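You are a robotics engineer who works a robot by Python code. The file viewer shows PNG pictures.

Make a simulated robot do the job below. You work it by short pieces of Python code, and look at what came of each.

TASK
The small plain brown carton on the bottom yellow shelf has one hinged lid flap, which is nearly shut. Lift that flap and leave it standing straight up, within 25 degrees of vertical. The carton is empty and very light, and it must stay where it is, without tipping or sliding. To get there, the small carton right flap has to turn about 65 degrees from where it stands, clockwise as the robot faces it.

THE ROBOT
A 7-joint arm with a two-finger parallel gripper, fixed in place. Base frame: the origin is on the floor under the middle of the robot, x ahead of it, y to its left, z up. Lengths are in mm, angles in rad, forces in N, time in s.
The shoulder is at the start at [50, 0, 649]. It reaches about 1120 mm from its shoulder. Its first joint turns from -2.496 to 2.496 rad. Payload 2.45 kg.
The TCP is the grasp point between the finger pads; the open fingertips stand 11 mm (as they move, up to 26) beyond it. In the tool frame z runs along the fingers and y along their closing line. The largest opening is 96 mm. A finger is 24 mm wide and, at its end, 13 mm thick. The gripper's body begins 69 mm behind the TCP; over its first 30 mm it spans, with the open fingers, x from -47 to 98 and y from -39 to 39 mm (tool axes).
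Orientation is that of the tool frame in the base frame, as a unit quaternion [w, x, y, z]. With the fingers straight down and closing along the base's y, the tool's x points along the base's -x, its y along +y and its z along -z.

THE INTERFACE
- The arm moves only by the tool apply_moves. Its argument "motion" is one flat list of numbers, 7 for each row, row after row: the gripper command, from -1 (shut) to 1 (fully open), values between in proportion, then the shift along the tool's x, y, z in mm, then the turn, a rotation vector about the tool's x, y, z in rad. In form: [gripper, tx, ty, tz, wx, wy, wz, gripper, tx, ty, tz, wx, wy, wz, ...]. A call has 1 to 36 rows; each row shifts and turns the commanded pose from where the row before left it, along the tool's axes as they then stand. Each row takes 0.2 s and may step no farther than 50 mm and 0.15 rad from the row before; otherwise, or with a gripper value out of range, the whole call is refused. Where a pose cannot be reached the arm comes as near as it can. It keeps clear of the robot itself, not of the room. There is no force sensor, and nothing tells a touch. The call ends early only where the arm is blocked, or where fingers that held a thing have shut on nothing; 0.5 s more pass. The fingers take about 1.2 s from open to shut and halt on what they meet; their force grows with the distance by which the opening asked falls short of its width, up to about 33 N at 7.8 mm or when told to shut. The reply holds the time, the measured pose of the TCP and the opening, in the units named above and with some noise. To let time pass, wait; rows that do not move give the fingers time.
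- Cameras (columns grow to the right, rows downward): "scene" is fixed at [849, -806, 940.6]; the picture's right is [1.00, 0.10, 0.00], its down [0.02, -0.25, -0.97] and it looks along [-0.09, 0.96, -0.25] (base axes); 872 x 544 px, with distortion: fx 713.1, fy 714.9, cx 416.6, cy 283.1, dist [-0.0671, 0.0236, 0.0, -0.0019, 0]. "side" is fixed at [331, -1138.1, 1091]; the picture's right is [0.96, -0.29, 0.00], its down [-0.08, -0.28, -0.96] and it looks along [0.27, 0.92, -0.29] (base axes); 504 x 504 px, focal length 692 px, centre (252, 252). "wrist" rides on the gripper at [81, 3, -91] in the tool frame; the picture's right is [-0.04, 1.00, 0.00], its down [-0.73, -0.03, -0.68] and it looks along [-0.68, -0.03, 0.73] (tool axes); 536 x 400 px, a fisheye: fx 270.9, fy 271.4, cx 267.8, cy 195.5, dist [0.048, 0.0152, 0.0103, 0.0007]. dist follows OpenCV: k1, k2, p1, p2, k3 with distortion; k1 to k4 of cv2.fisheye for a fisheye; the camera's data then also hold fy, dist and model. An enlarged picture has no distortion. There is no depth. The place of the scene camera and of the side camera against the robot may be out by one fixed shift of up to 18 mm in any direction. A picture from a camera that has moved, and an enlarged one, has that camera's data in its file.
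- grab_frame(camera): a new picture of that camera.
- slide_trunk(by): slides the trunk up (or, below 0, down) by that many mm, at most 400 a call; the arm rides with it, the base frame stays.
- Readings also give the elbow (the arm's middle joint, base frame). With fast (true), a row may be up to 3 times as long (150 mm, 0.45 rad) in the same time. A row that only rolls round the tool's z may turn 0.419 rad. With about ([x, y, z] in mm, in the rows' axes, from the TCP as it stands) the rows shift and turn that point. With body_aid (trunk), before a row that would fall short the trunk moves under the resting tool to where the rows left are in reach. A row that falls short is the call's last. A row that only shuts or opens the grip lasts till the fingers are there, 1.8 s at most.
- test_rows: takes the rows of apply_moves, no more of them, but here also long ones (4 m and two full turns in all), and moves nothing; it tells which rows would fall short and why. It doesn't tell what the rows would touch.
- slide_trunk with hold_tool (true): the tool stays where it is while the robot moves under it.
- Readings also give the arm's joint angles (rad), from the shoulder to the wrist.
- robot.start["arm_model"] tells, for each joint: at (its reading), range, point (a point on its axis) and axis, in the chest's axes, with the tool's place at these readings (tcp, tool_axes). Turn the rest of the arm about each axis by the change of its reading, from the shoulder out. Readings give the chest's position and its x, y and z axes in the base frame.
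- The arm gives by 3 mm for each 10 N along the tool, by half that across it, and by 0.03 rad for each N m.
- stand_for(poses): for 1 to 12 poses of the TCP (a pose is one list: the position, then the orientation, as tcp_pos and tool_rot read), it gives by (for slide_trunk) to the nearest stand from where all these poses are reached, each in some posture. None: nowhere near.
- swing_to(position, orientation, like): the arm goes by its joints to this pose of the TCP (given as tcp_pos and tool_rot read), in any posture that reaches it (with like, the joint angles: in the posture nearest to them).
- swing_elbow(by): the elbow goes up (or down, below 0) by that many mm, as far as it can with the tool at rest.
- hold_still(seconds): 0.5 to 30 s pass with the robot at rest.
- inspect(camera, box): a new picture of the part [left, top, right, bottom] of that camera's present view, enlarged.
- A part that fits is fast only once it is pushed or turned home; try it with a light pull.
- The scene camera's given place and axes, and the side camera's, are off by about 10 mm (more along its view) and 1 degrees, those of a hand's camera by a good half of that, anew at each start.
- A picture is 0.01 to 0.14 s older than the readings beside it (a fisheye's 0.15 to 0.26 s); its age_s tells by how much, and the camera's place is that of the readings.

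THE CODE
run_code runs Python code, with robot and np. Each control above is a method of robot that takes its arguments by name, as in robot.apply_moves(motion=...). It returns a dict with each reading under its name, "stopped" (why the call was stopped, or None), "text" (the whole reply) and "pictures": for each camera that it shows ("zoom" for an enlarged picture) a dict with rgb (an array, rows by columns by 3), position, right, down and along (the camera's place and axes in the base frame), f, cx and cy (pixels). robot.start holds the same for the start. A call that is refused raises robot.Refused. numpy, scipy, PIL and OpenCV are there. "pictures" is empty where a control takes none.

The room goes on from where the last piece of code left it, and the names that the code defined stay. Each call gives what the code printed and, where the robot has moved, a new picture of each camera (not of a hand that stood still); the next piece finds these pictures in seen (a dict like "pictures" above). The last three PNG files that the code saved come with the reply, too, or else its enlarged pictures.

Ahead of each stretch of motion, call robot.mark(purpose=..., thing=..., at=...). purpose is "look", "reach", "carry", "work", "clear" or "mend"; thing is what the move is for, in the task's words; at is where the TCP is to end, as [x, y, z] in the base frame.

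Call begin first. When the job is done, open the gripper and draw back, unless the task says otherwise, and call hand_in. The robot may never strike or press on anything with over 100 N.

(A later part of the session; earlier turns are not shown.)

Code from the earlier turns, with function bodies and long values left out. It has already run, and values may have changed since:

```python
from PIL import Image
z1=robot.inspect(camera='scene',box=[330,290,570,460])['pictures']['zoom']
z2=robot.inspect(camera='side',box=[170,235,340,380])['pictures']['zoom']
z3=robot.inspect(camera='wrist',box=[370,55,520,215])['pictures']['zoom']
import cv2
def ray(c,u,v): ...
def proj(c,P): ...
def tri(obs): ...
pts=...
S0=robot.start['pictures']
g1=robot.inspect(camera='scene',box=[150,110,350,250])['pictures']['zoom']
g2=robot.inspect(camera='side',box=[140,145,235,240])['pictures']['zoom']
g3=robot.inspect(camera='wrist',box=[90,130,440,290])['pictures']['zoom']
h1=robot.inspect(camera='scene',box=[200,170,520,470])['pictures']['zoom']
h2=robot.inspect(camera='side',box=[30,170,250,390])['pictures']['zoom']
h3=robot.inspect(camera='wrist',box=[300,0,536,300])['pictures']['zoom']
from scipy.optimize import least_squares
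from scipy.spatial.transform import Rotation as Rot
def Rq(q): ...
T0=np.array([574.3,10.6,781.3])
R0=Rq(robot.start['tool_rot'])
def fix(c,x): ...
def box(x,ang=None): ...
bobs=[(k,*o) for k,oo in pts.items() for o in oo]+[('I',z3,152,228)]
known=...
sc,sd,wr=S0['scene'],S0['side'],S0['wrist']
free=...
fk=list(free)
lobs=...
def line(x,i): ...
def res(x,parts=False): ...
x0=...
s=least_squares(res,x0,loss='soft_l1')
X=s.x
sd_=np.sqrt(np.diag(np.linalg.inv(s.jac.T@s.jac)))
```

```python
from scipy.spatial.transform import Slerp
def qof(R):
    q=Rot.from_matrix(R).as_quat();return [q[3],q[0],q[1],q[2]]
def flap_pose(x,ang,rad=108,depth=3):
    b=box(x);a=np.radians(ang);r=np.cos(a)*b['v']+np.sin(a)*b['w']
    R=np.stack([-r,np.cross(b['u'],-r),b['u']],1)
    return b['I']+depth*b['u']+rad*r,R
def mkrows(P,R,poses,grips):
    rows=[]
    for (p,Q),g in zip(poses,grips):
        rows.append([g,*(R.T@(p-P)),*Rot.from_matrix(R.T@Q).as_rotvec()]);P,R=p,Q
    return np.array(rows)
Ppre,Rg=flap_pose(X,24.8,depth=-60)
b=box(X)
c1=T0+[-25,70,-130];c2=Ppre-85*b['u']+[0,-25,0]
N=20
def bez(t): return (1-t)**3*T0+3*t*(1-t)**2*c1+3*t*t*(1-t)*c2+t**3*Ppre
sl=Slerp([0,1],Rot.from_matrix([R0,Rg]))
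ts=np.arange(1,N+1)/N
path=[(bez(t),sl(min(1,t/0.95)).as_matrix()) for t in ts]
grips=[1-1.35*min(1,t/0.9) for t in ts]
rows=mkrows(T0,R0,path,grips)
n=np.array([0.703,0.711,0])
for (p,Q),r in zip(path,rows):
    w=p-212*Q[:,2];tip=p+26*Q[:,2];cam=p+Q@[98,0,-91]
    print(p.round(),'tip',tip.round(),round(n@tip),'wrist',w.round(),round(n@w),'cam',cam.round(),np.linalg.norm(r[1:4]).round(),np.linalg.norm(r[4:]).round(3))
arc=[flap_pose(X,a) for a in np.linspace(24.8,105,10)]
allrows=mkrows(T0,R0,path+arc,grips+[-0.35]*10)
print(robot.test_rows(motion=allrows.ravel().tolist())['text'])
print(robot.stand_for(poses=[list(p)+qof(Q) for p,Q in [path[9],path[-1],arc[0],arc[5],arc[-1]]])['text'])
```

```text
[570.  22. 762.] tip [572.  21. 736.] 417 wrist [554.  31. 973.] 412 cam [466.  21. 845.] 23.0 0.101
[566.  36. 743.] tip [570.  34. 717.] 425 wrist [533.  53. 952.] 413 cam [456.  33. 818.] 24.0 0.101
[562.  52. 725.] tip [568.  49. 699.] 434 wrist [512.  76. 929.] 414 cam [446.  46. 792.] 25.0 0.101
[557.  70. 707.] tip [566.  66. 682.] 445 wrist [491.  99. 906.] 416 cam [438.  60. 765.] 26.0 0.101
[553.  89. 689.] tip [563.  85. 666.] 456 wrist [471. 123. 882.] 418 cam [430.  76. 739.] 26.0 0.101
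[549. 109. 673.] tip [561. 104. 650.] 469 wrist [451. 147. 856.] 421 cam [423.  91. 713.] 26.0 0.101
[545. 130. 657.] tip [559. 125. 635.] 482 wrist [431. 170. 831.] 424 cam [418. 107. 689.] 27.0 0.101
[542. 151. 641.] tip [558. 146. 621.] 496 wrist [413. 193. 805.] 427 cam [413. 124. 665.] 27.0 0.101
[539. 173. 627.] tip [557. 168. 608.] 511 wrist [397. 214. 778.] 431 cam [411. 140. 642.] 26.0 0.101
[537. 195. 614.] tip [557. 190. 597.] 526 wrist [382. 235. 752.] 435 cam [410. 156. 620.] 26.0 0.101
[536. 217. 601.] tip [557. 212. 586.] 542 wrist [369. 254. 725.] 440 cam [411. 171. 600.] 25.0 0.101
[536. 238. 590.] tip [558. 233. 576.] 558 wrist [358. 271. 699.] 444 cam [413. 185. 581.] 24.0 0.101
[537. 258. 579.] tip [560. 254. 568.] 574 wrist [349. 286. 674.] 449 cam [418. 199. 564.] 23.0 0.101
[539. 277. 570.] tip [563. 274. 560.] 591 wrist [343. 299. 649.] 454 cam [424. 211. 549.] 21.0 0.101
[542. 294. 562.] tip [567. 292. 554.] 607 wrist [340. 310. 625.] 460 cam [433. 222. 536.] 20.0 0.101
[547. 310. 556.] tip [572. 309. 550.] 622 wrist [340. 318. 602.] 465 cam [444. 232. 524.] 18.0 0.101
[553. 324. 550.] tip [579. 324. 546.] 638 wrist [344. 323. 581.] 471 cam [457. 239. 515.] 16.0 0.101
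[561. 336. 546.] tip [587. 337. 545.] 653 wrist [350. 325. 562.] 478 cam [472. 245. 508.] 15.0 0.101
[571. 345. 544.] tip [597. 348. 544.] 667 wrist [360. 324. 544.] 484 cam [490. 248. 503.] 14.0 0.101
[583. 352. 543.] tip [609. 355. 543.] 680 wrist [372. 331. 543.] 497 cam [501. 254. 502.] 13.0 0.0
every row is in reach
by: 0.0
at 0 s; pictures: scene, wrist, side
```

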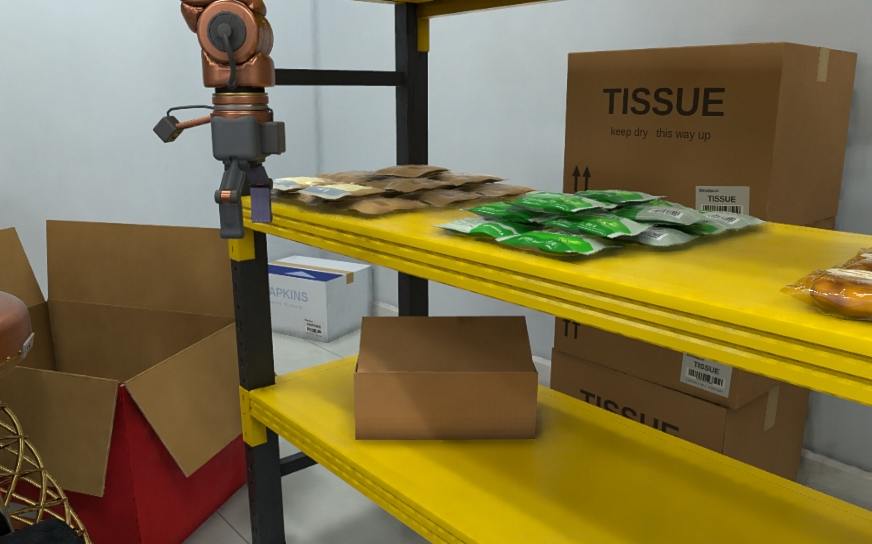

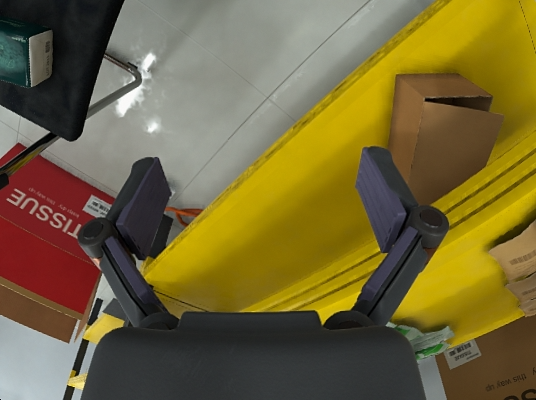

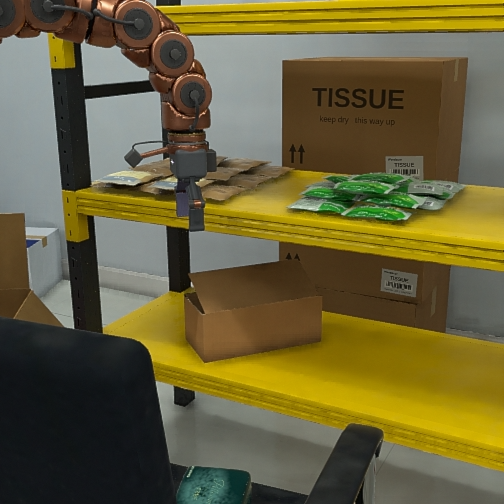

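```python
def wcam(p,Q):
    c=dict(wr);M=Q@R0.T
    c['position']=p+M@(wr['position']-T0)
    for k in('right','down','along'):c[k]=M@wr[k]
    return fix(c,X)
for i in range(9,20):
    print(i+1,{k:proj(wcam(*path[i]),b[k])[0].round().tolist() for k in 'ACEFGBH'})
```

```text
10 {'A': [350.0, 119.0], 'C': [390.0, 43.0], 'E': [444.0, 194.0], 'F': [471.0, 116.0], 'G': [411.0, 229.0], 'B': [284.0, 161.0], 'H': [320.0, 216.0]}
11 {'A': [333.0, 109.0], 'C': [385.0, 31.0], 'E': [427.0, 193.0], 'F': [465.0, 114.0], 'G': [388.0, 227.0], 'B': [273.0, 144.0], 'H': [307.0, 202.0]}
12 {'A': [315.0, 96.0], 'C': [380.0, 17.0], 'E': [411.0, 190.0], 'F': [460.0, 111.0], 'G': [367.0, 222.0], 'B': [264.0, 126.0], 'H': [295.0, 187.0]}
13 {'A': [299.0, 79.0], 'C': [377.0, -0.0], 'E': [396.0, 185.0], 'F': [457.0, 106.0], 'G': [346.0, 214.0], 'B': [257.0, 106.0], 'H': [284.0, 170.0]}
14 {'A': [284.0, 60.0], 'C': [377.0, -20.0], 'E': [382.0, 178.0], 'F': [455.0, 101.0], 'G': [327.0, 204.0], 'B': [251.0, 85.0], 'H': [275.0, 152.0]}
15 {'A': [272.0, 39.0], 'C': [380.0, -41.0], 'E': [371.0, 169.0], 'F': [456.0, 94.0], 'G': [310.0, 192.0], 'B': [248.0, 63.0], 'H': [269.0, 133.0]}
16 {'A': [262.0, 15.0], 'C': [389.0, -66.0], 'E': [361.0, 161.0], 'F': [460.0, 89.0], 'G': [296.0, 180.0], 'B': [247.0, 40.0], 'H': [265.0, 114.0]}
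17 {'A': [256.0, -11.0], 'C': [404.0, -92.0], 'E': [355.0, 153.0], 'F': [467.0, 85.0], 'G': [284.0, 168.0], 'B': [249.0, 16.0], 'H': [263.0, 94.0]}
18 {'A': [254.0, -38.0], 'C': [429.0, -119.0], 'E': [352.0, 147.0], 'F': [479.0, 84.0], 'G': [275.0, 158.0], 'B': [254.0, -8.0], 'H': [264.0, 74.0]}
19 {'A': [256.0, -66.0], 'C': [467.0, -147.0], 'E': [353.0, 145.0], 'F': [496.0, 89.0], 'G': [269.0, 151.0], 'B': [262.0, -31.0], 'H': [267.0, 55.0]}
20 {'A': [248.0, -79.0], 'C': [479.0, -168.0], 'E': [354.0, 149.0], 'F': [506.0, 90.0], 'G': [265.0, 155.0], 'B': [260.0, -35.0], 'H': [265.0, 55.0]}
at 0 s; pictures: none, as the robot has not moved
```

```python
robot.mark(purpose='reach',thing='small carton lid flap',at=flap_pose(X,24.8)[0].round().tolist())
r1=robot.apply_moves(motion=rows[:15].ravel().tolist())
print(r1['text']);print(path[14][0],qof(path[14][1]))
Pc,Rc=path[14]
ra=robot.inspect(camera='wrist',box=[205,10,415,220]);w1=ra['pictures']['zoom'];w1['cam']='wrist'
rb=robot.inspect(camera='scene',box=[200,260,400,385]);s1=rb['pictures']['zoom'];s1['cam']='scene'
rc=robot.inspect(camera='side',box=[90,210,220,340]);d1=rc['pictures']['zoom'];d1['cam']='side'
print(ra['text'])
for nm,z in (('w1',w1),('s1',s1),('d1',d1)):
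    im=Image.fromarray(z['rgb']);im.resize((im.width*2,im.height*2),Image.LANCZOS).save(nm+'.png')
print({k:(2*proj(fix(w1,X),b[k])[0]).round().tolist() for k in 'AIEGBH'})
```

```text
t: 5.3
tcp_pos: [542.3, 294.0, 563.5]
tool_rot: [0.513, -0.343, 0.729, -0.295]
finger_gap: 42.1
joint angles: [-0.799, 0.339, -0.452, 0.543, 1.532, -0.278, -0.724]
elbow: [179.8, 360.1, 831.1]
joints allow a turn about the tool's z of: [3.665, -2.269]
trunk travel left (down, up): [-309.0, 331.0]
chest position: [-0.2, 0.8, 732.4]
chest axes: [[1.0, 0.0, 0.0], [0.0, 1.0, -0.0003], [0.0, 0.0003, 1.0]]
[542.34  294.346 562.18 ] [np.float64(0.5149331051684374), np.float64(-0.34430116838981584), np.float64(0.7277522651445602), np.float64(-0.2944099917189638)]
2.05 times; it has an f, cx and cy of its own
{'A': [323.0, 243.0], 'I': [318.0, 260.0], 'E': [744.0, 845.0], 'G': [478.0, 944.0], 'B': [218.0, 378.0], 'H': [308.0, 701.0]}
at 5 s; pictures: scene, wrist, side, w1.png, s1.png, d1.png
```

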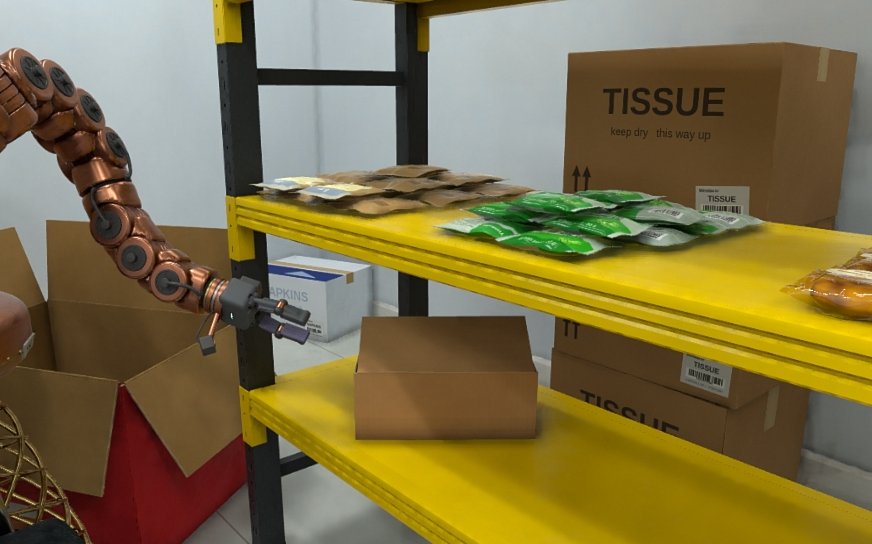

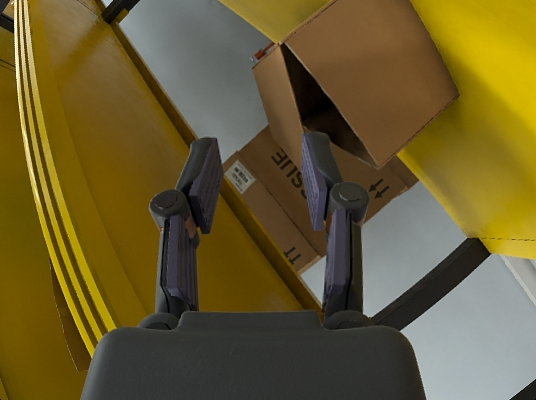

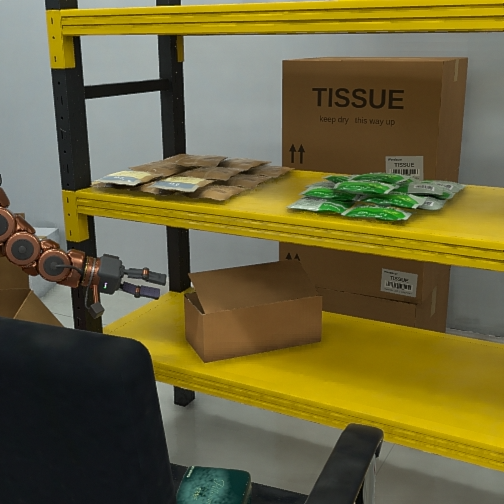

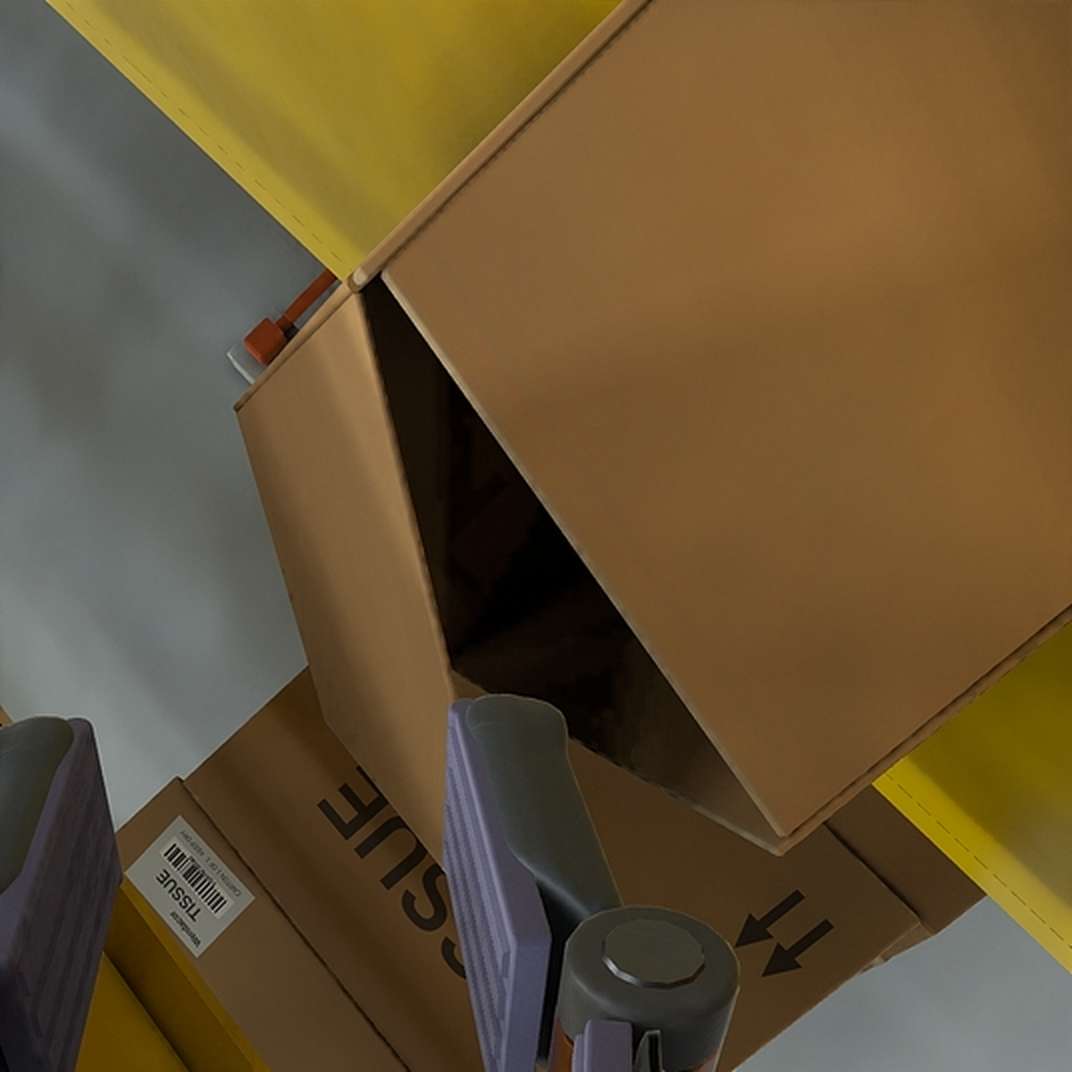

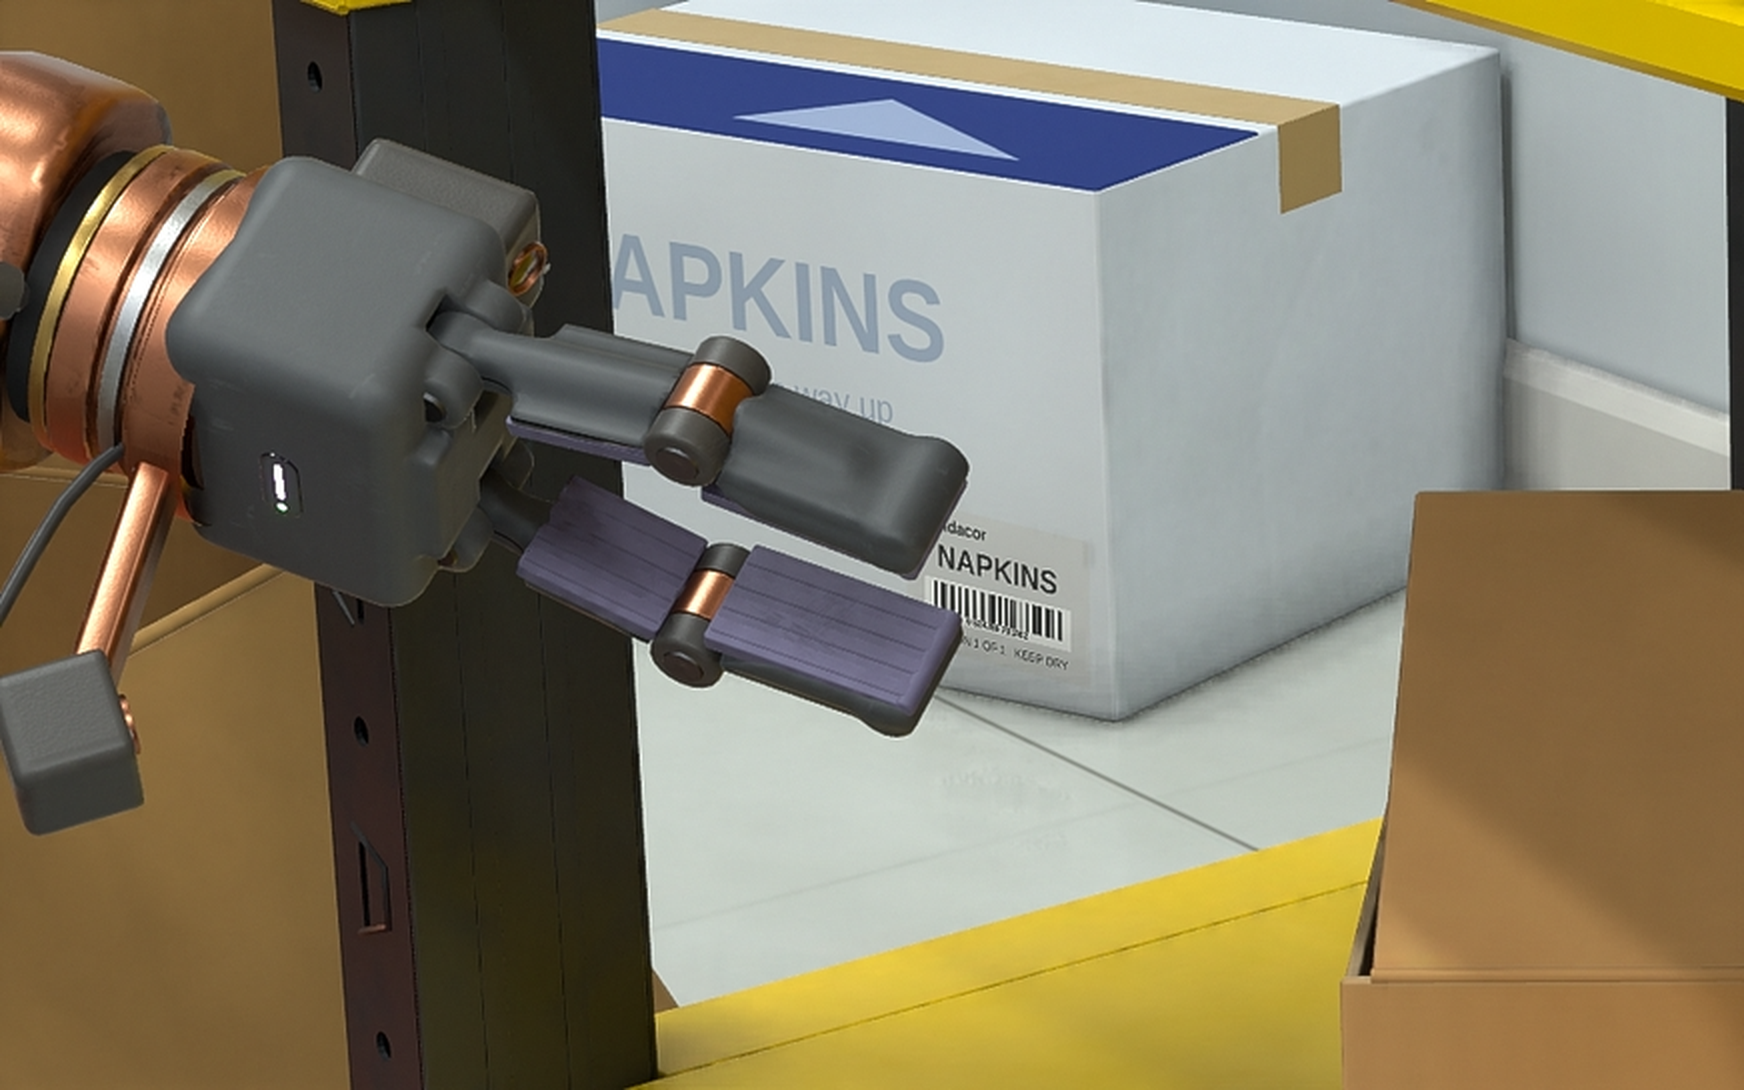

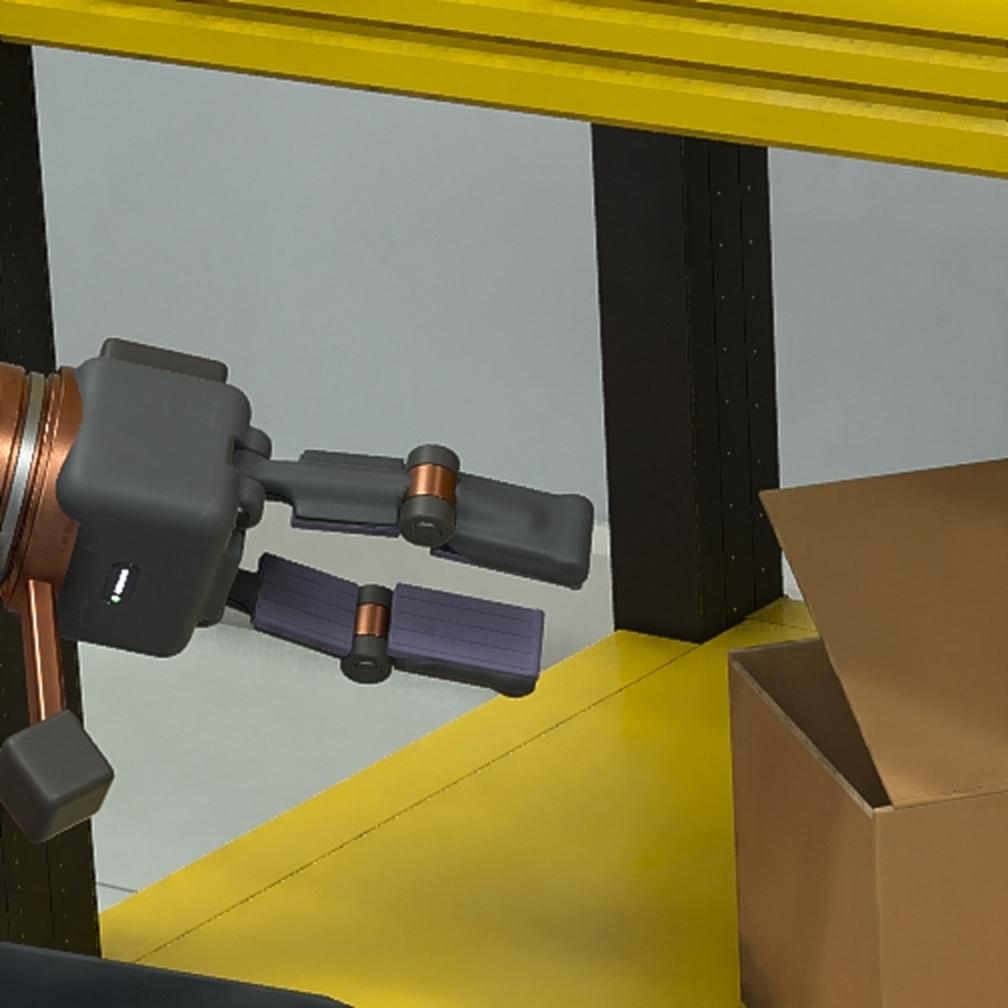

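```python
w1f=seen['wrist'];w1f['cam']='wrist'
T1=np.array(r1['tcp_pos']);R1=Rq(r1['tool_rot'])
print(w1['position'],w1f['position'],R1.T@(w1['position']-T1),R0.T@(wr['position']-T0))
print(R1.T@w1['along'],R0.T@wr['along'])
bobs2=bobs+[('A',w1,349/2,282/2),('I',w1,353/2,292/2),('E',w1,779/2,856/2),('B',w1,234/2,407/2),('H',w1,327/2,722/2),('F',w1f,459,96),
('G',s1,1416/2,492/2),('A',s1,1341/2,982/2),('I',s1,1373/2,974/2),('G',d1,760/2,492/2),('A',d1,873/2,812/2),('E',d1,729/2,650/2)]
poses=[(T0,R0,96.),(T1,R1,42.1)]
for c in (z3,g3,h3,wr):c['pi']=0
for c in (w1,w1f):c['pi']=1
# (pose, kind, sx, sy, cam, u, v)
gobs=[(0,'t',1,1,g1,893,879),(0,'t',-1,1,g1,1036,881),(0,'t',1,1,g2,400,764),(0,'t',1,-1,g3,245,386),(0,'t',-1,-1,g3,287,482),(0,'t',1,1,g3,809,360),(0,'t',-1,1,g3,781,462),
(0,'k',1,1,g3,1022,558),(0,'k',1,-1,g3,30,594),(0,'k',-1,-1,g1,793,677),(0,'k',-1,1,g1,1044,580),(0,'k',1,-1,g2,520,632),(0,'k',1,1,g2,370,478),
(1,'k',1,1,w1,655,953),(1,'k',1,-1,w1f,168.5*2,198.5*2),(1,'k',1,-1,s1,678,462),(1,'k',1,1,s1,682,667),(1,'k',1,-1,d1,425,529),(1,'k',1,1,d1,366,664),
(1,'t',-1,1,s1,962,615),(1,'t',1,1,s1,910,708),(1,'t',-1,1,d1,543,611),(1,'t',1,1,d1,537,675),(1,'t',1,1,w1,450,703),(1,'t',-1,1,w1,443,858),(1,'t',1,-1,w1,91,722),(1,'t',-1,-1,w1,122,878)]
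eobs=[('I','G',w1,405/2,490/2),('I','G',w1,445/2,660/2)]
NB=len(X)
def res2(x):
    r=[]
    for i in (0,6): r+=list(x[i:i+3]/[6,6,12])+list(x[i+3:i+6]/11)
    r+=list(x[12:15]/[3.5,3.5,6])+list(x[15:18]/7)+list(x[18:21]/9)
    r+=[(x[30]-5)/3,(x[31]-2)/1.5,(x[32]-0)/1.5]
    tx,ty,kx,ky,kz=x[NB:NB+5];r+=[(tx-11.5)/.7,(ty-.3)/.7]
    pe=x[NB+5:].reshape(-1,8)
    for i,e in enumerate(pe): r+=list(e[:3]/.6)+list(e[3:6]/2.5)+[(e[6]-(11 if i==0 else 25))/(.6 if i==0 else 2),e[7]/.5]
    b=box(x);cache={}
    def F(c):
        if id(c) not in cache:
            d=fix(c,x)
            if c['cam']=='wrist':
                e=pe[c['pi']];M=Rot.from_rotvec(e[3:6]/1000).as_matrix();T=poses[c['pi']][0]
                d['position']=T+e[:3]+M@(d['position']-T)
                for k in('right','down','along'):d[k]=M@d[k]
            cache[id(c)]=d
        return cache[id(c)]
    for k,c,u,v in bobs2: r+=list((proj(F(c),b[k])[0]-[u,v])/1.3)
    for i,kind,sx,sy,c,u,v in gobs:
        T,R,g=poses[i];e=pe[i];g=g+e[7]
        p=[sx*tx,sy*(g/2+ty),e[6]-.3] if kind=='t' else [sx*kx,sy*(g/2+ky),e[6]-kz]
        P=T+e[:3]+Rot.from_rotvec(e[3:6]/1000).as_matrix()@R@p
        r+=list((proj(F(c),P)[0]-[u/2,v/2])/(2 if kind=='t' else 1.2))
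    for j,k in enumerate(fk):
        for c,u,v in free[k]: r+=list((proj(F(c),x[37+3*j:40+3*j])[0]-[u,v])/1.2)
    for i,c,u,v in lobs:
        p,d=ray(F(c),u,v);q,e=line(x,i);n=np.cross(e,q-p);n/=np.linalg.norm(n)
        r.append(n@d*c['f']/2)
    for k1,k2,c,u,v in eobs:
        p,d=ray(F(c),u,v);n=np.cross(b[k1]-p,b[k2]-p);n/=np.linalg.norm(n);r.append(n@d*c['f']/1.5)
    return np.array(r)
s=least_squares(res2,np.r_[X,11.5,.3,14,9,50,[0]*6,11,0,[0]*6,25,0],loss='soft_l1');X2=s.x
sd_=np.sqrt(np.diag(np.linalg.inv(s.jac.T@s.jac)))
print(X2[:21]);print(X2[21:37]);print(sd_[21:37]);print(X2[NB:]);print(s.fun.round(1))
for k,v in box(X2).items():print(k,v)
print(X2[37:46])
```

```text
[434.4 237.6 543.7] [434.4 237.6 543.7] [ 81.779   3.516 -92.278] [ 82.596   2.081 -92.104]
[-0.68  -0.027  0.733] [-0.678 -0.028  0.735]
[ -0.336   3.806   6.217   2.748  -3.169   4.856   3.937   0.112   0.463  -3.632  -0.029   8.234   3.619   3.752  -0.349   9.542  -1.691  12.692
   8.768  -0.827 -18.497]
[646.843 263.014 375.054   5.643 298.745 142.72  117.995  24.703 135.081   5.904   1.387   0.504 -44.88  600.453 700.12  324.812]
[0.874 1.193 1.353 0.248 1.315 0.971 0.69  0.42  1.01  0.381 0.77  0.566 0.339 3.77  1.705 3.818]
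[11.72   0.657 12.659 13.65  47.351  0.111  0.09   0.173  0.809 -4.573  1.115 10.848 -0.001 -0.141 -0.087 -0.134  7.381  5.056 -7.899 24.466  0.083]
[-0.1  0.6  0.5  0.2 -0.3  0.4  0.7  0.   0.  -0.3 -0.   0.7  1.   1.1 -0.1  1.4 -0.2  1.8  1.  -0.1 -2.1  0.3 -0.4  0.3  0.3  0.5  0.2  0.2  0.3
  0.3 -1.8  0.4 -0.3 -0.  -0.2 -0.1 -0.2  3.   2.  -3.2 -0.3  0.2 -0.5  0.1 -0.8  0.6 -0.2  1.2  0.8  0.2  0.1 -0.3  0.4  0.2 -1.2  0.1  0.3  0.3
 -0.2 -0.4 -0.  -0.1 -0.  -0.2  0.4  0.5  0.2 -0.2 -2.2 -0.4  0.4 -0.  -0.5  0.   0.2 -0.5 -0.8  0.3  0.2  0.2  0.5 -0.5  3.2 -2.2  0.6 -0.2 -1.9
  1.2  0.2 -0.9 -0.2 -0.2  0.1  0.3  0.1  0.2  0.5 -0.7  0.6  0.2 -1.  -0.1  0.4 -0.8 -0.5  0.3  0.4  0.  -0.3 -0.3  0.3  0.   3.2  0.7  2.3  1.1
  0.   0.3  1.2  0.5  1.6 -1.5  7.3  0.3 -0.7  0.2  1.1  0.3  0.  -0.1 -0.5 -0.3 -1.1  0.3 -2.1  2.3 -1.4 -0.4  0.2 -0.6  0.8  0.4  0.6  2.1 -0.5
 -0.  -0.2  0.2  1.  -0.3  0.8  0.2 -0.5 -0.3 -0.4  0.1 -0.9 -0.7 -0.8 -1.3 -0.   0.3  0.  -0.3 -0.   0.1  0.  -0.1 -0.   0.2 -0.  -0.2 -0.   0.
  0.  -0.  -0.   0.1  0.1 -0.1 -0.1  0.1  0.1 -0.1 -0.2 -0.1  0.5  0.2  0.1 -0.  -0.3  0.1 -0.   0.3 -0.1  0.  -0.   0.1 -0.2 -0.3 -0.1  0.3 -0.1
 -0.2  0.8 -0.1  0.4  0.3 -0.1  2.7 -0.6  0.1 -0.2 -0.1 -0.9 -0.3 -1.1 -1.1]
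A [646.843 263.014 493.049]
B [944.14  292.391 493.049]
C [646.843 263.014 375.054]
D [944.14  292.391 375.054]
E [632.809 405.042 493.049]
F [632.809 405.042 375.054]
G [640.514 387.099 550.005]
H [926.061 415.316 550.005]
I [652.582 264.975 493.553]
J [938.128 293.191 493.553]
K [930.105 434.42  493.049]
u [0.995 0.098 0.   ]
v [-0.098  0.995  0.   ]
w [0. 0. 1.]
[400.267 445.097 632.861 386.987 464.122 614.291 387.101 463.734 465.018]
at 5 s; pictures: none, as the robot has not moved
```

```python
b=box(X2);RAD=111
Pg,Rg=flap_pose(X2,24.8,rad=RAD,depth=2)
Ppre=Pg-45*b['u']
d0=path[14][0]-path[13][0];d0/=np.linalg.norm(d0)
cA=Pc+35*d0;cB=Ppre-35*b['u']
sl=Slerp([0,1],Rot.from_matrix([Rc,Rg]))
p2=[((1-t)**3*Pc+3*t*(1-t)**2*cA+3*t*t*(1-t)*cB+t**3*Ppre,sl(min(1,t*7/6)).as_matrix()) for t in np.arange(1,8)/7]
p2+=[(Pg-d*b['u'],Rg) for d in (32,20,9,0)]
g2_=list(np.linspace(grips[14],-0.4,6)[1:])+[-0.4]*6
rows2=mkrows(Pc,Rc,p2,g2_)
print(rows2)
t=robot.test_rows(motion=rows2.ravel().tolist())['text'];print(t)
if 'every row' in t:
    robot.mark(purpose='reach',thing='small carton lid flap',at=Pg.round().tolist())
    r2=robot.apply_moves(motion=rows2.ravel().tolist());print(r2['text']);print(Pg,np.array(qof(Rg)))
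    Pc,Rc=Pg,Rg
    w2=robot.inspect(camera='wrist',box=[150,0,400,250])['pictures']['zoom'];w2['cam']='wrist'
    s2=robot.inspect(camera='scene',box=[260,280,420,380])['pictures']['zoom'];s2['cam']='scene'
    d2=robot.inspect(camera='side',box=[125,230,225,330])['pictures']['zoom'];d2['cam']='side'
    for nm,z in (('w2',w2),('s2',s2),('d2',d2)):
        im=Image.fromarray(z['rgb']);im.resize((im.width*2,im.height*2),Image.LANCZOS).save(nm+'.png')
    print({k:(2*proj(fix(w2,X2),b[k])[0]).round().tolist() for k in 'AIEGBHK'})
```

```text
[[-0.18  -8.442 11.715  3.769  0.029 -0.05  -0.034]
 [-0.235 -8.939 10.383  5.094  0.029 -0.05  -0.034]
 [-0.29  -8.828  8.792  6.655  0.029 -0.05  -0.034]
 [-0.345 -8.057  7.009  8.399  0.029 -0.05  -0.034]
 [-0.4   -6.582  5.101 10.266  0.029 -0.05  -0.034]
 [-0.4   -4.366  3.133 12.186  0.029 -0.05  -0.034]
 [-0.4   -1.387  1.17  14.082  0.     0.     0.   ]
 [-0.4   -0.     0.    13.    -0.     0.     0.   ]
 [-0.4   -0.     0.    12.     0.     0.     0.   ]
 [-0.4    0.    -0.    11.     0.     0.     0.   ]
 [-0.4   -0.     0.     9.     0.     0.     0.   ]]
every row is in reach
t: 8.2
tcp_pos: [645.7, 364.4, 541.5]
tool_rot: [0.613, -0.409, 0.578, -0.35]
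finger_gap: 28.5
joint angles: [-0.478, 0.449, -0.408, 0.415, 1.194, -0.464, -1.133]
elbow: [308.1, 332.6, 758.8]
joints allow a turn about the tool's z of: [4.189, -1.745]
trunk travel left (down, up): [-309.0, 331.0]
chest position: [-0.2, 0.8, 732.4]
chest axes: [[1.0, 0.0, 0.0], [0.0, 1.0, -0.0002], [0.0, 0.0002, 1.0]]
[644.663 365.447 540.112] [ 0.614 -0.41   0.576 -0.351]
{'A': [328.0, -983.0], 'I': [350.0, -829.0], 'E': [935.0, 936.0], 'G': [502.0, 957.0], 'B': [464.0, -134.0], 'H': [494.0, 389.0], 'K': [651.0, 355.0]}
at 8 s; pictures: scene, wrist, side, w2.png, s2.png, d2.png
```

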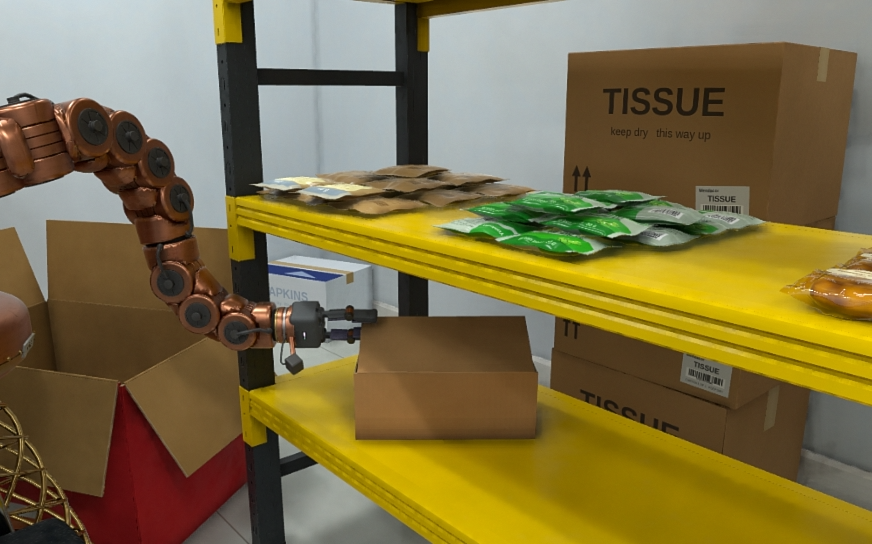

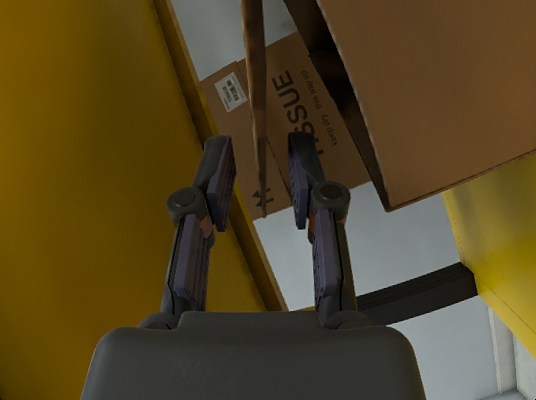

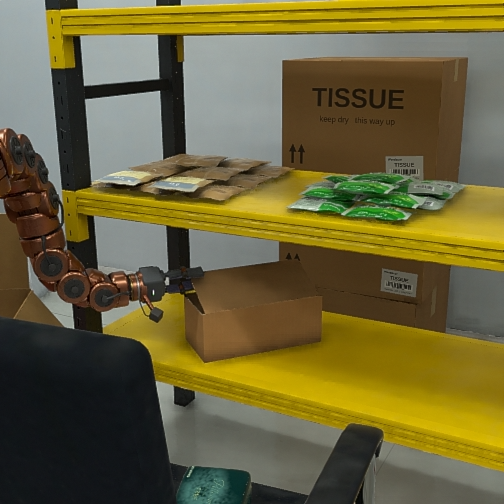

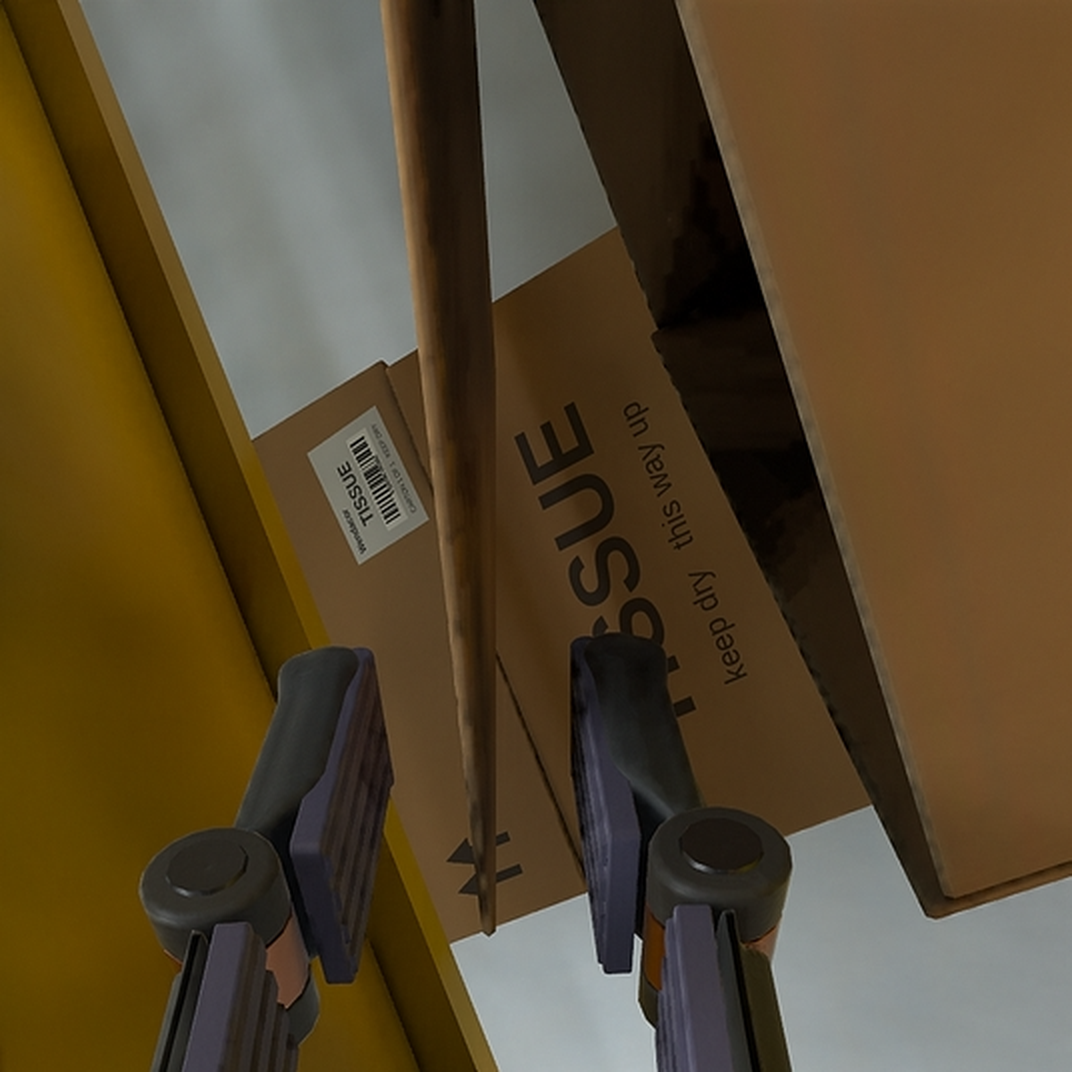

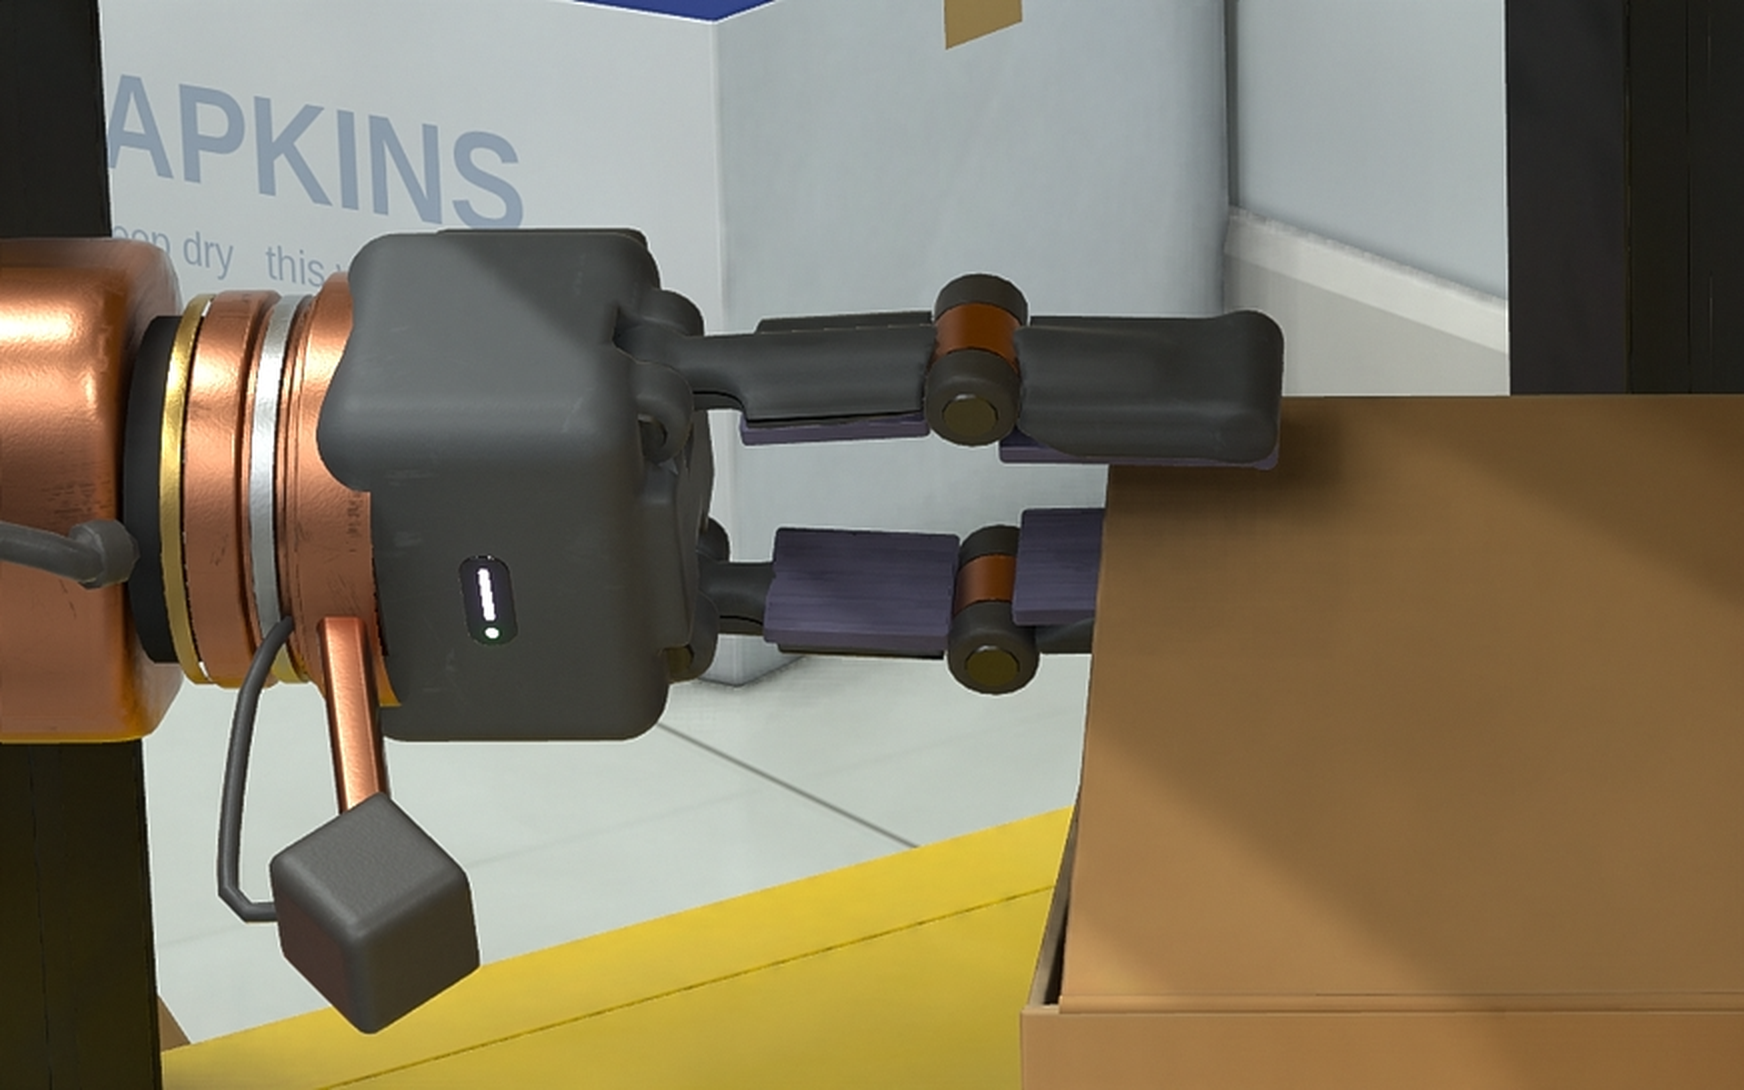

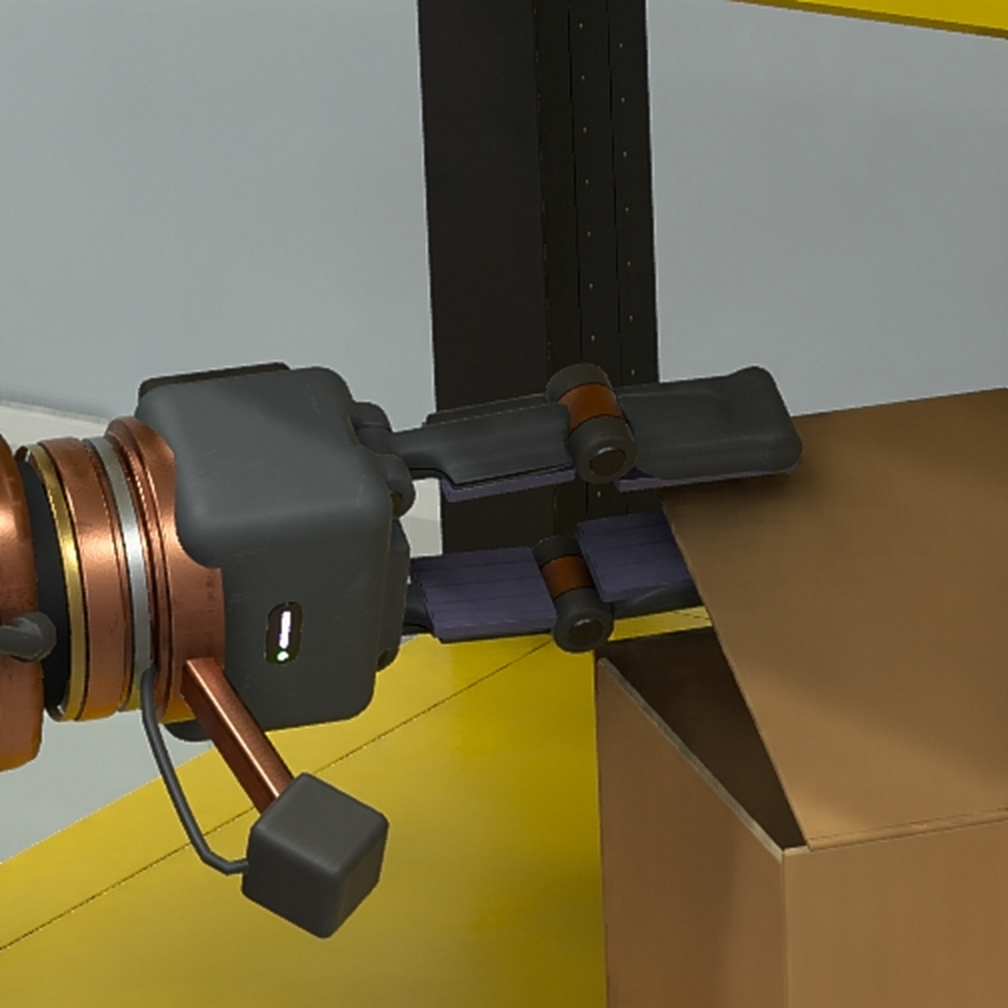

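```python
T2=np.array(r2['tcp_pos']);R2=Rq(r2['tool_rot']);w2['pi']=2
poses=poses[:2]+[(T2,R2,28.5)]
bobs2+=[('G',w2,488/2,934/2),('E',w2,930/2,919/2),('K',w2,652/2,337/2),('A',s2,1022/2,1013/2),('A',d2,782/2,855/2),('E',d2,594/2,652/2),('I',s2,1060/2,1005/2),('I',d2,807/2,847/2)]
gobs+=[(2,'k',1,1,w2,722,846),(2,'k',1,-1,w2,206,866),(2,'k',1,-1,s2,970,411),(2,'k',1,1,s2,992,664),(2,'k',1,-1,d2,605,459),(2,'k',1,1,d2,585,631),
(2,'t',1,1,w2,572,641),(2,'t',1,-1,w2,373,651),(2,'t',-1,-1,w2,394,780),(2,'t',1,-1,s2,1274,468),(2,'t',1,-1,d2,799,469)]
eobs+=[('I','G',w2,398/2,4/2),('I','G',w2,447/2,500/2),('A','E',w2,682/2,4/2)]
s=least_squares(res2,np.r_[X2,[0]*6,25.5,0],loss='soft_l1');X3=s.x
sd_=np.sqrt(np.diag(np.linalg.inv(s.jac.T@s.jac)))
print(X3[:21]);print(X3[21:37]);print(sd_[21:37]);print(X3[NB:NB+5]);print(X3[NB+5:].reshape(-1,8));print(s.fun.round(1))
b=box(X3)
e=X3[-8:];Tt=T2+e[:3];Rt=Rot.from_rotvec(e[3:6]/1000).as_matrix()@R2
for k in 'AIGJH':print(k,b[k],'tool',Rt.T@(b[k]-Tt),'cmd',Rc.T@(b[k]-Pc))
print('u tool',Rt.T@b['u'],Rc.T@b['u'])
q1=robot.inspect(camera='scene',box=[345,360,385,385])['pictures']['zoom']
q2=robot.inspect(camera='side',box=[190,300,220,330])['pictures']['zoom']
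```

```text
[  0.325   4.748   5.396   1.633  -2.023   7.043   2.214  -0.476   1.441  -5.24    2.977   9.73    4.257   3.378   0.253   7.985  -5.196  11.042
   6.858   0.358 -17.579]
[646.903 260.968 375.238   5.381 298.006 142.032 117.463  24.929 134.097   5.921   1.245   0.779 -45.003 599.657 700.05  325.198]
[0.685 1.061 0.988 0.195 1.069 0.848 0.608 0.261 0.747 0.29  0.701 0.403 0.318 3.665 1.637 3.6  ]
[11.69   0.423 12.818 13.32  47.227]
[[  0.152   0.053   0.085   0.939  -2.945  -0.592  10.918   0.075]
 [  0.147  -1.162  -0.212   4.059   8.589 -14.476  24.61    0.346]
 [ -0.369   0.796   0.156  -0.682  -1.718   0.689  25.679  -0.434]]
[ 0.1  0.8  0.4  0.1 -0.2  0.6  0.4 -0.1  0.1 -0.5  0.3  0.9  1.2  1.   0.   1.1 -0.7  1.6  0.8  0.  -2.   0.3 -0.5  0.5  0.3  0.2  0.3  0.1  0.1
  0.4 -1.2 -0.2 -0.1  0.1  0.2 -1.9 -0.4  1.6  3.4 -5.8 -0.2  0.7 -0.6  1.3  0.3 -0.3 -0.7  0.3  0.3 -0.9 -0.8  0.7 -0.9  1.1 -0.2  0.7  0.4  0.4
  0.1  0.   0.4  0.2 -1.3  0.2  0.7 -0.1 -0.3 -0.5  0.  -0.1  0.2  0.2  0.5  0.5  0.4 -0.1 -1.6 -0.4  0.3  0.1 -0.2  0.2 -0.3 -0.  -0.6  0.   0.7
  0.2  0.5 -0.8  3.6 -3.2  0.3 -0.9 -2.   0.9  1.  -0.6 -0.6 -0.1  0.2  0.4  0.   0.4  0.1 -0.1  0.2  0.5 -0.6  0.1  0.3 -0.1 -0.3  0.8 -0.1  1.4
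  1.1 -0.5 -0.5  0.4 -0.1 -0.3  0.4 -0.5 -0.  -2.2  0.8 -0.4 -0.1 -1.   0.2 -0.2 -0.5 -0.5  0.4 -0.1  3.1  0.7  2.2  1.1 -0.1  0.5  1.   0.7  1.2
 -0.9  6.3  0.1 -0.3  0.3  1.   0.2  0.1  0.1 -0.7 -0.4 -2.6  0.2 -2.6  2.  -1.5 -0.4  0.3 -0.8  0.4  0.6  0.4  2.1 -0.5 -0.  -0.3  0.1  1.  -0.2
  0.6  0.3 -0.8 -0.4 -0.6  0.1 -1.1 -0.8 -0.9 -1.4  0.5 -0.1  0.3  0.7  0.1  0.1  0.2  0.2  0.4 -0.4 -0.5  0.1  0.1 -0.6 -0.2 -0.6 -0.1 -0.6  0.
 -0.6 -1.1  0.1 -0.   0.3  0.  -0.3 -0.   0.1  0.  -0.1 -0.   0.1 -0.  -0.1  0.  -0.  -0.   0.  -0.   0.   0.  -0.1  0.  -0.  -0.   0.1 -0.4  0.2
  0.5  0.6  0.2  0.4 -0.3  0.1 -0.   0.3 -0.1  0.  -0.   0.2 -0.2 -0.3 -0.2  0.3 -0.1 -0.2  0.8 -0.   0.4  0.2 -0.1  2.7 -0.5  0.1 -0.2 -0.1 -0.9
 -0.3 -1.5 -1.8  0.7  0.  -7.4]
A [646.903 260.968 492.701] tool [114.845   0.59   -8.533] cmd [114.47   -0.665  -8.046]
I [652.68  262.763 493.481] tool [113.404   0.392  -2.609] cmd [113.038  -0.862  -2.119]
G [641.278 383.83  550.002] tool [-20.692   0.423  -2.229] cmd [-21.057  -1.165  -1.562]
J [937.584 289.597 493.481] tool [114.215  -0.444 283.553] cmd [114.229  -1.412 284.042]
H [926.181 410.664 550.002] tool [-19.881  -0.413 283.933] cmd [-19.866  -1.715 284.6  ]
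u tool [ 0.003 -0.003  1.   ] [ 0.004 -0.002  1.   ]
at 8 s; pictures: 025_zoom.png, 026_zoom.png
```

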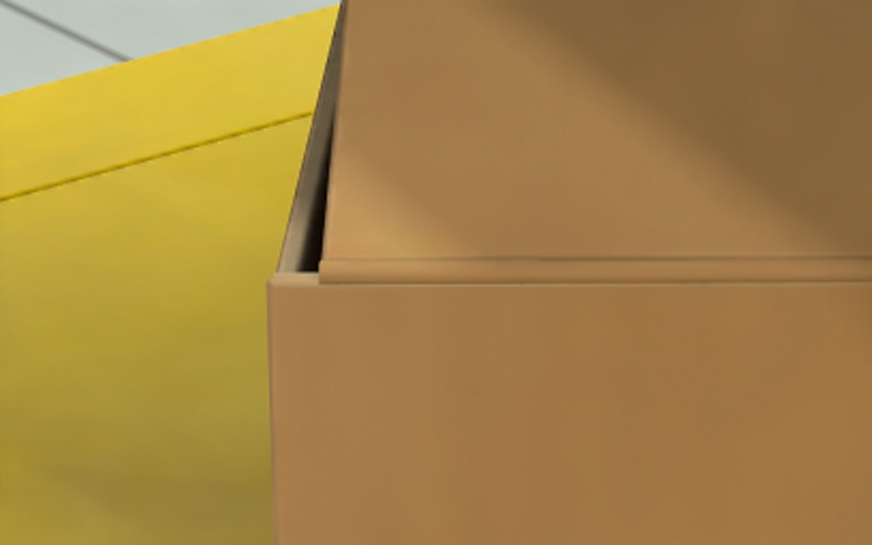

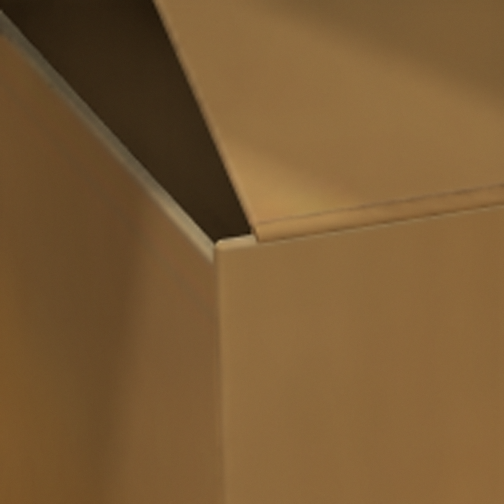

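```python
robot.mark(purpose='reach',thing='small carton lid flap',at=Pc.round().tolist())
r3=robot.apply_moves(motion=[-1,0,0,0,0,0,0]);print(r3['text'])
def check(tag):
    a=robot.inspect(camera='scene',box=[330,290,570,460])['pictures']['zoom'];a['cam']='scene'
    c=robot.inspect(camera='side',box=[170,235,340,380])['pictures']['zoom'];c['cam']='side'
    for nm,z,ks in (('a',a,[(128,264),(716,261),(133,477),(709,475)]),('c',c,[(98,272),(451,217),(103,416),(448,352),(41,212),(46,346)])):
        im=z['rgb'].copy()
        for p in ks: cv2.circle(im,p,4,(0,255,255),1)
        Image.fromarray(im).save(f'{tag}{nm}.png')
    return a,c
_=check('k1')
```

```text
t: 9.1
tcp_pos: [645.7, 364.6, 541.2]
tool_rot: [0.612, -0.41, 0.577, -0.352]
finger_gap: 2.0
joint angles: [-0.478, 0.449, -0.408, 0.415, 1.192, -0.464, -1.14]
elbow: [308.1, 332.6, 758.8]
joints allow a turn about the tool's z of: [4.189, -1.745]
trunk travel left (down, up): [-309.0, 331.0]
chest position: [-0.2, 0.8, 732.4]
chest axes: [[1.0, 0.0, 0.0], [0.0, 1.0, -0.0003], [0.0, 0.0003, 1.0]]
at 9 s; pictures: scene, wrist, side, k1a.png, k1c.png
```

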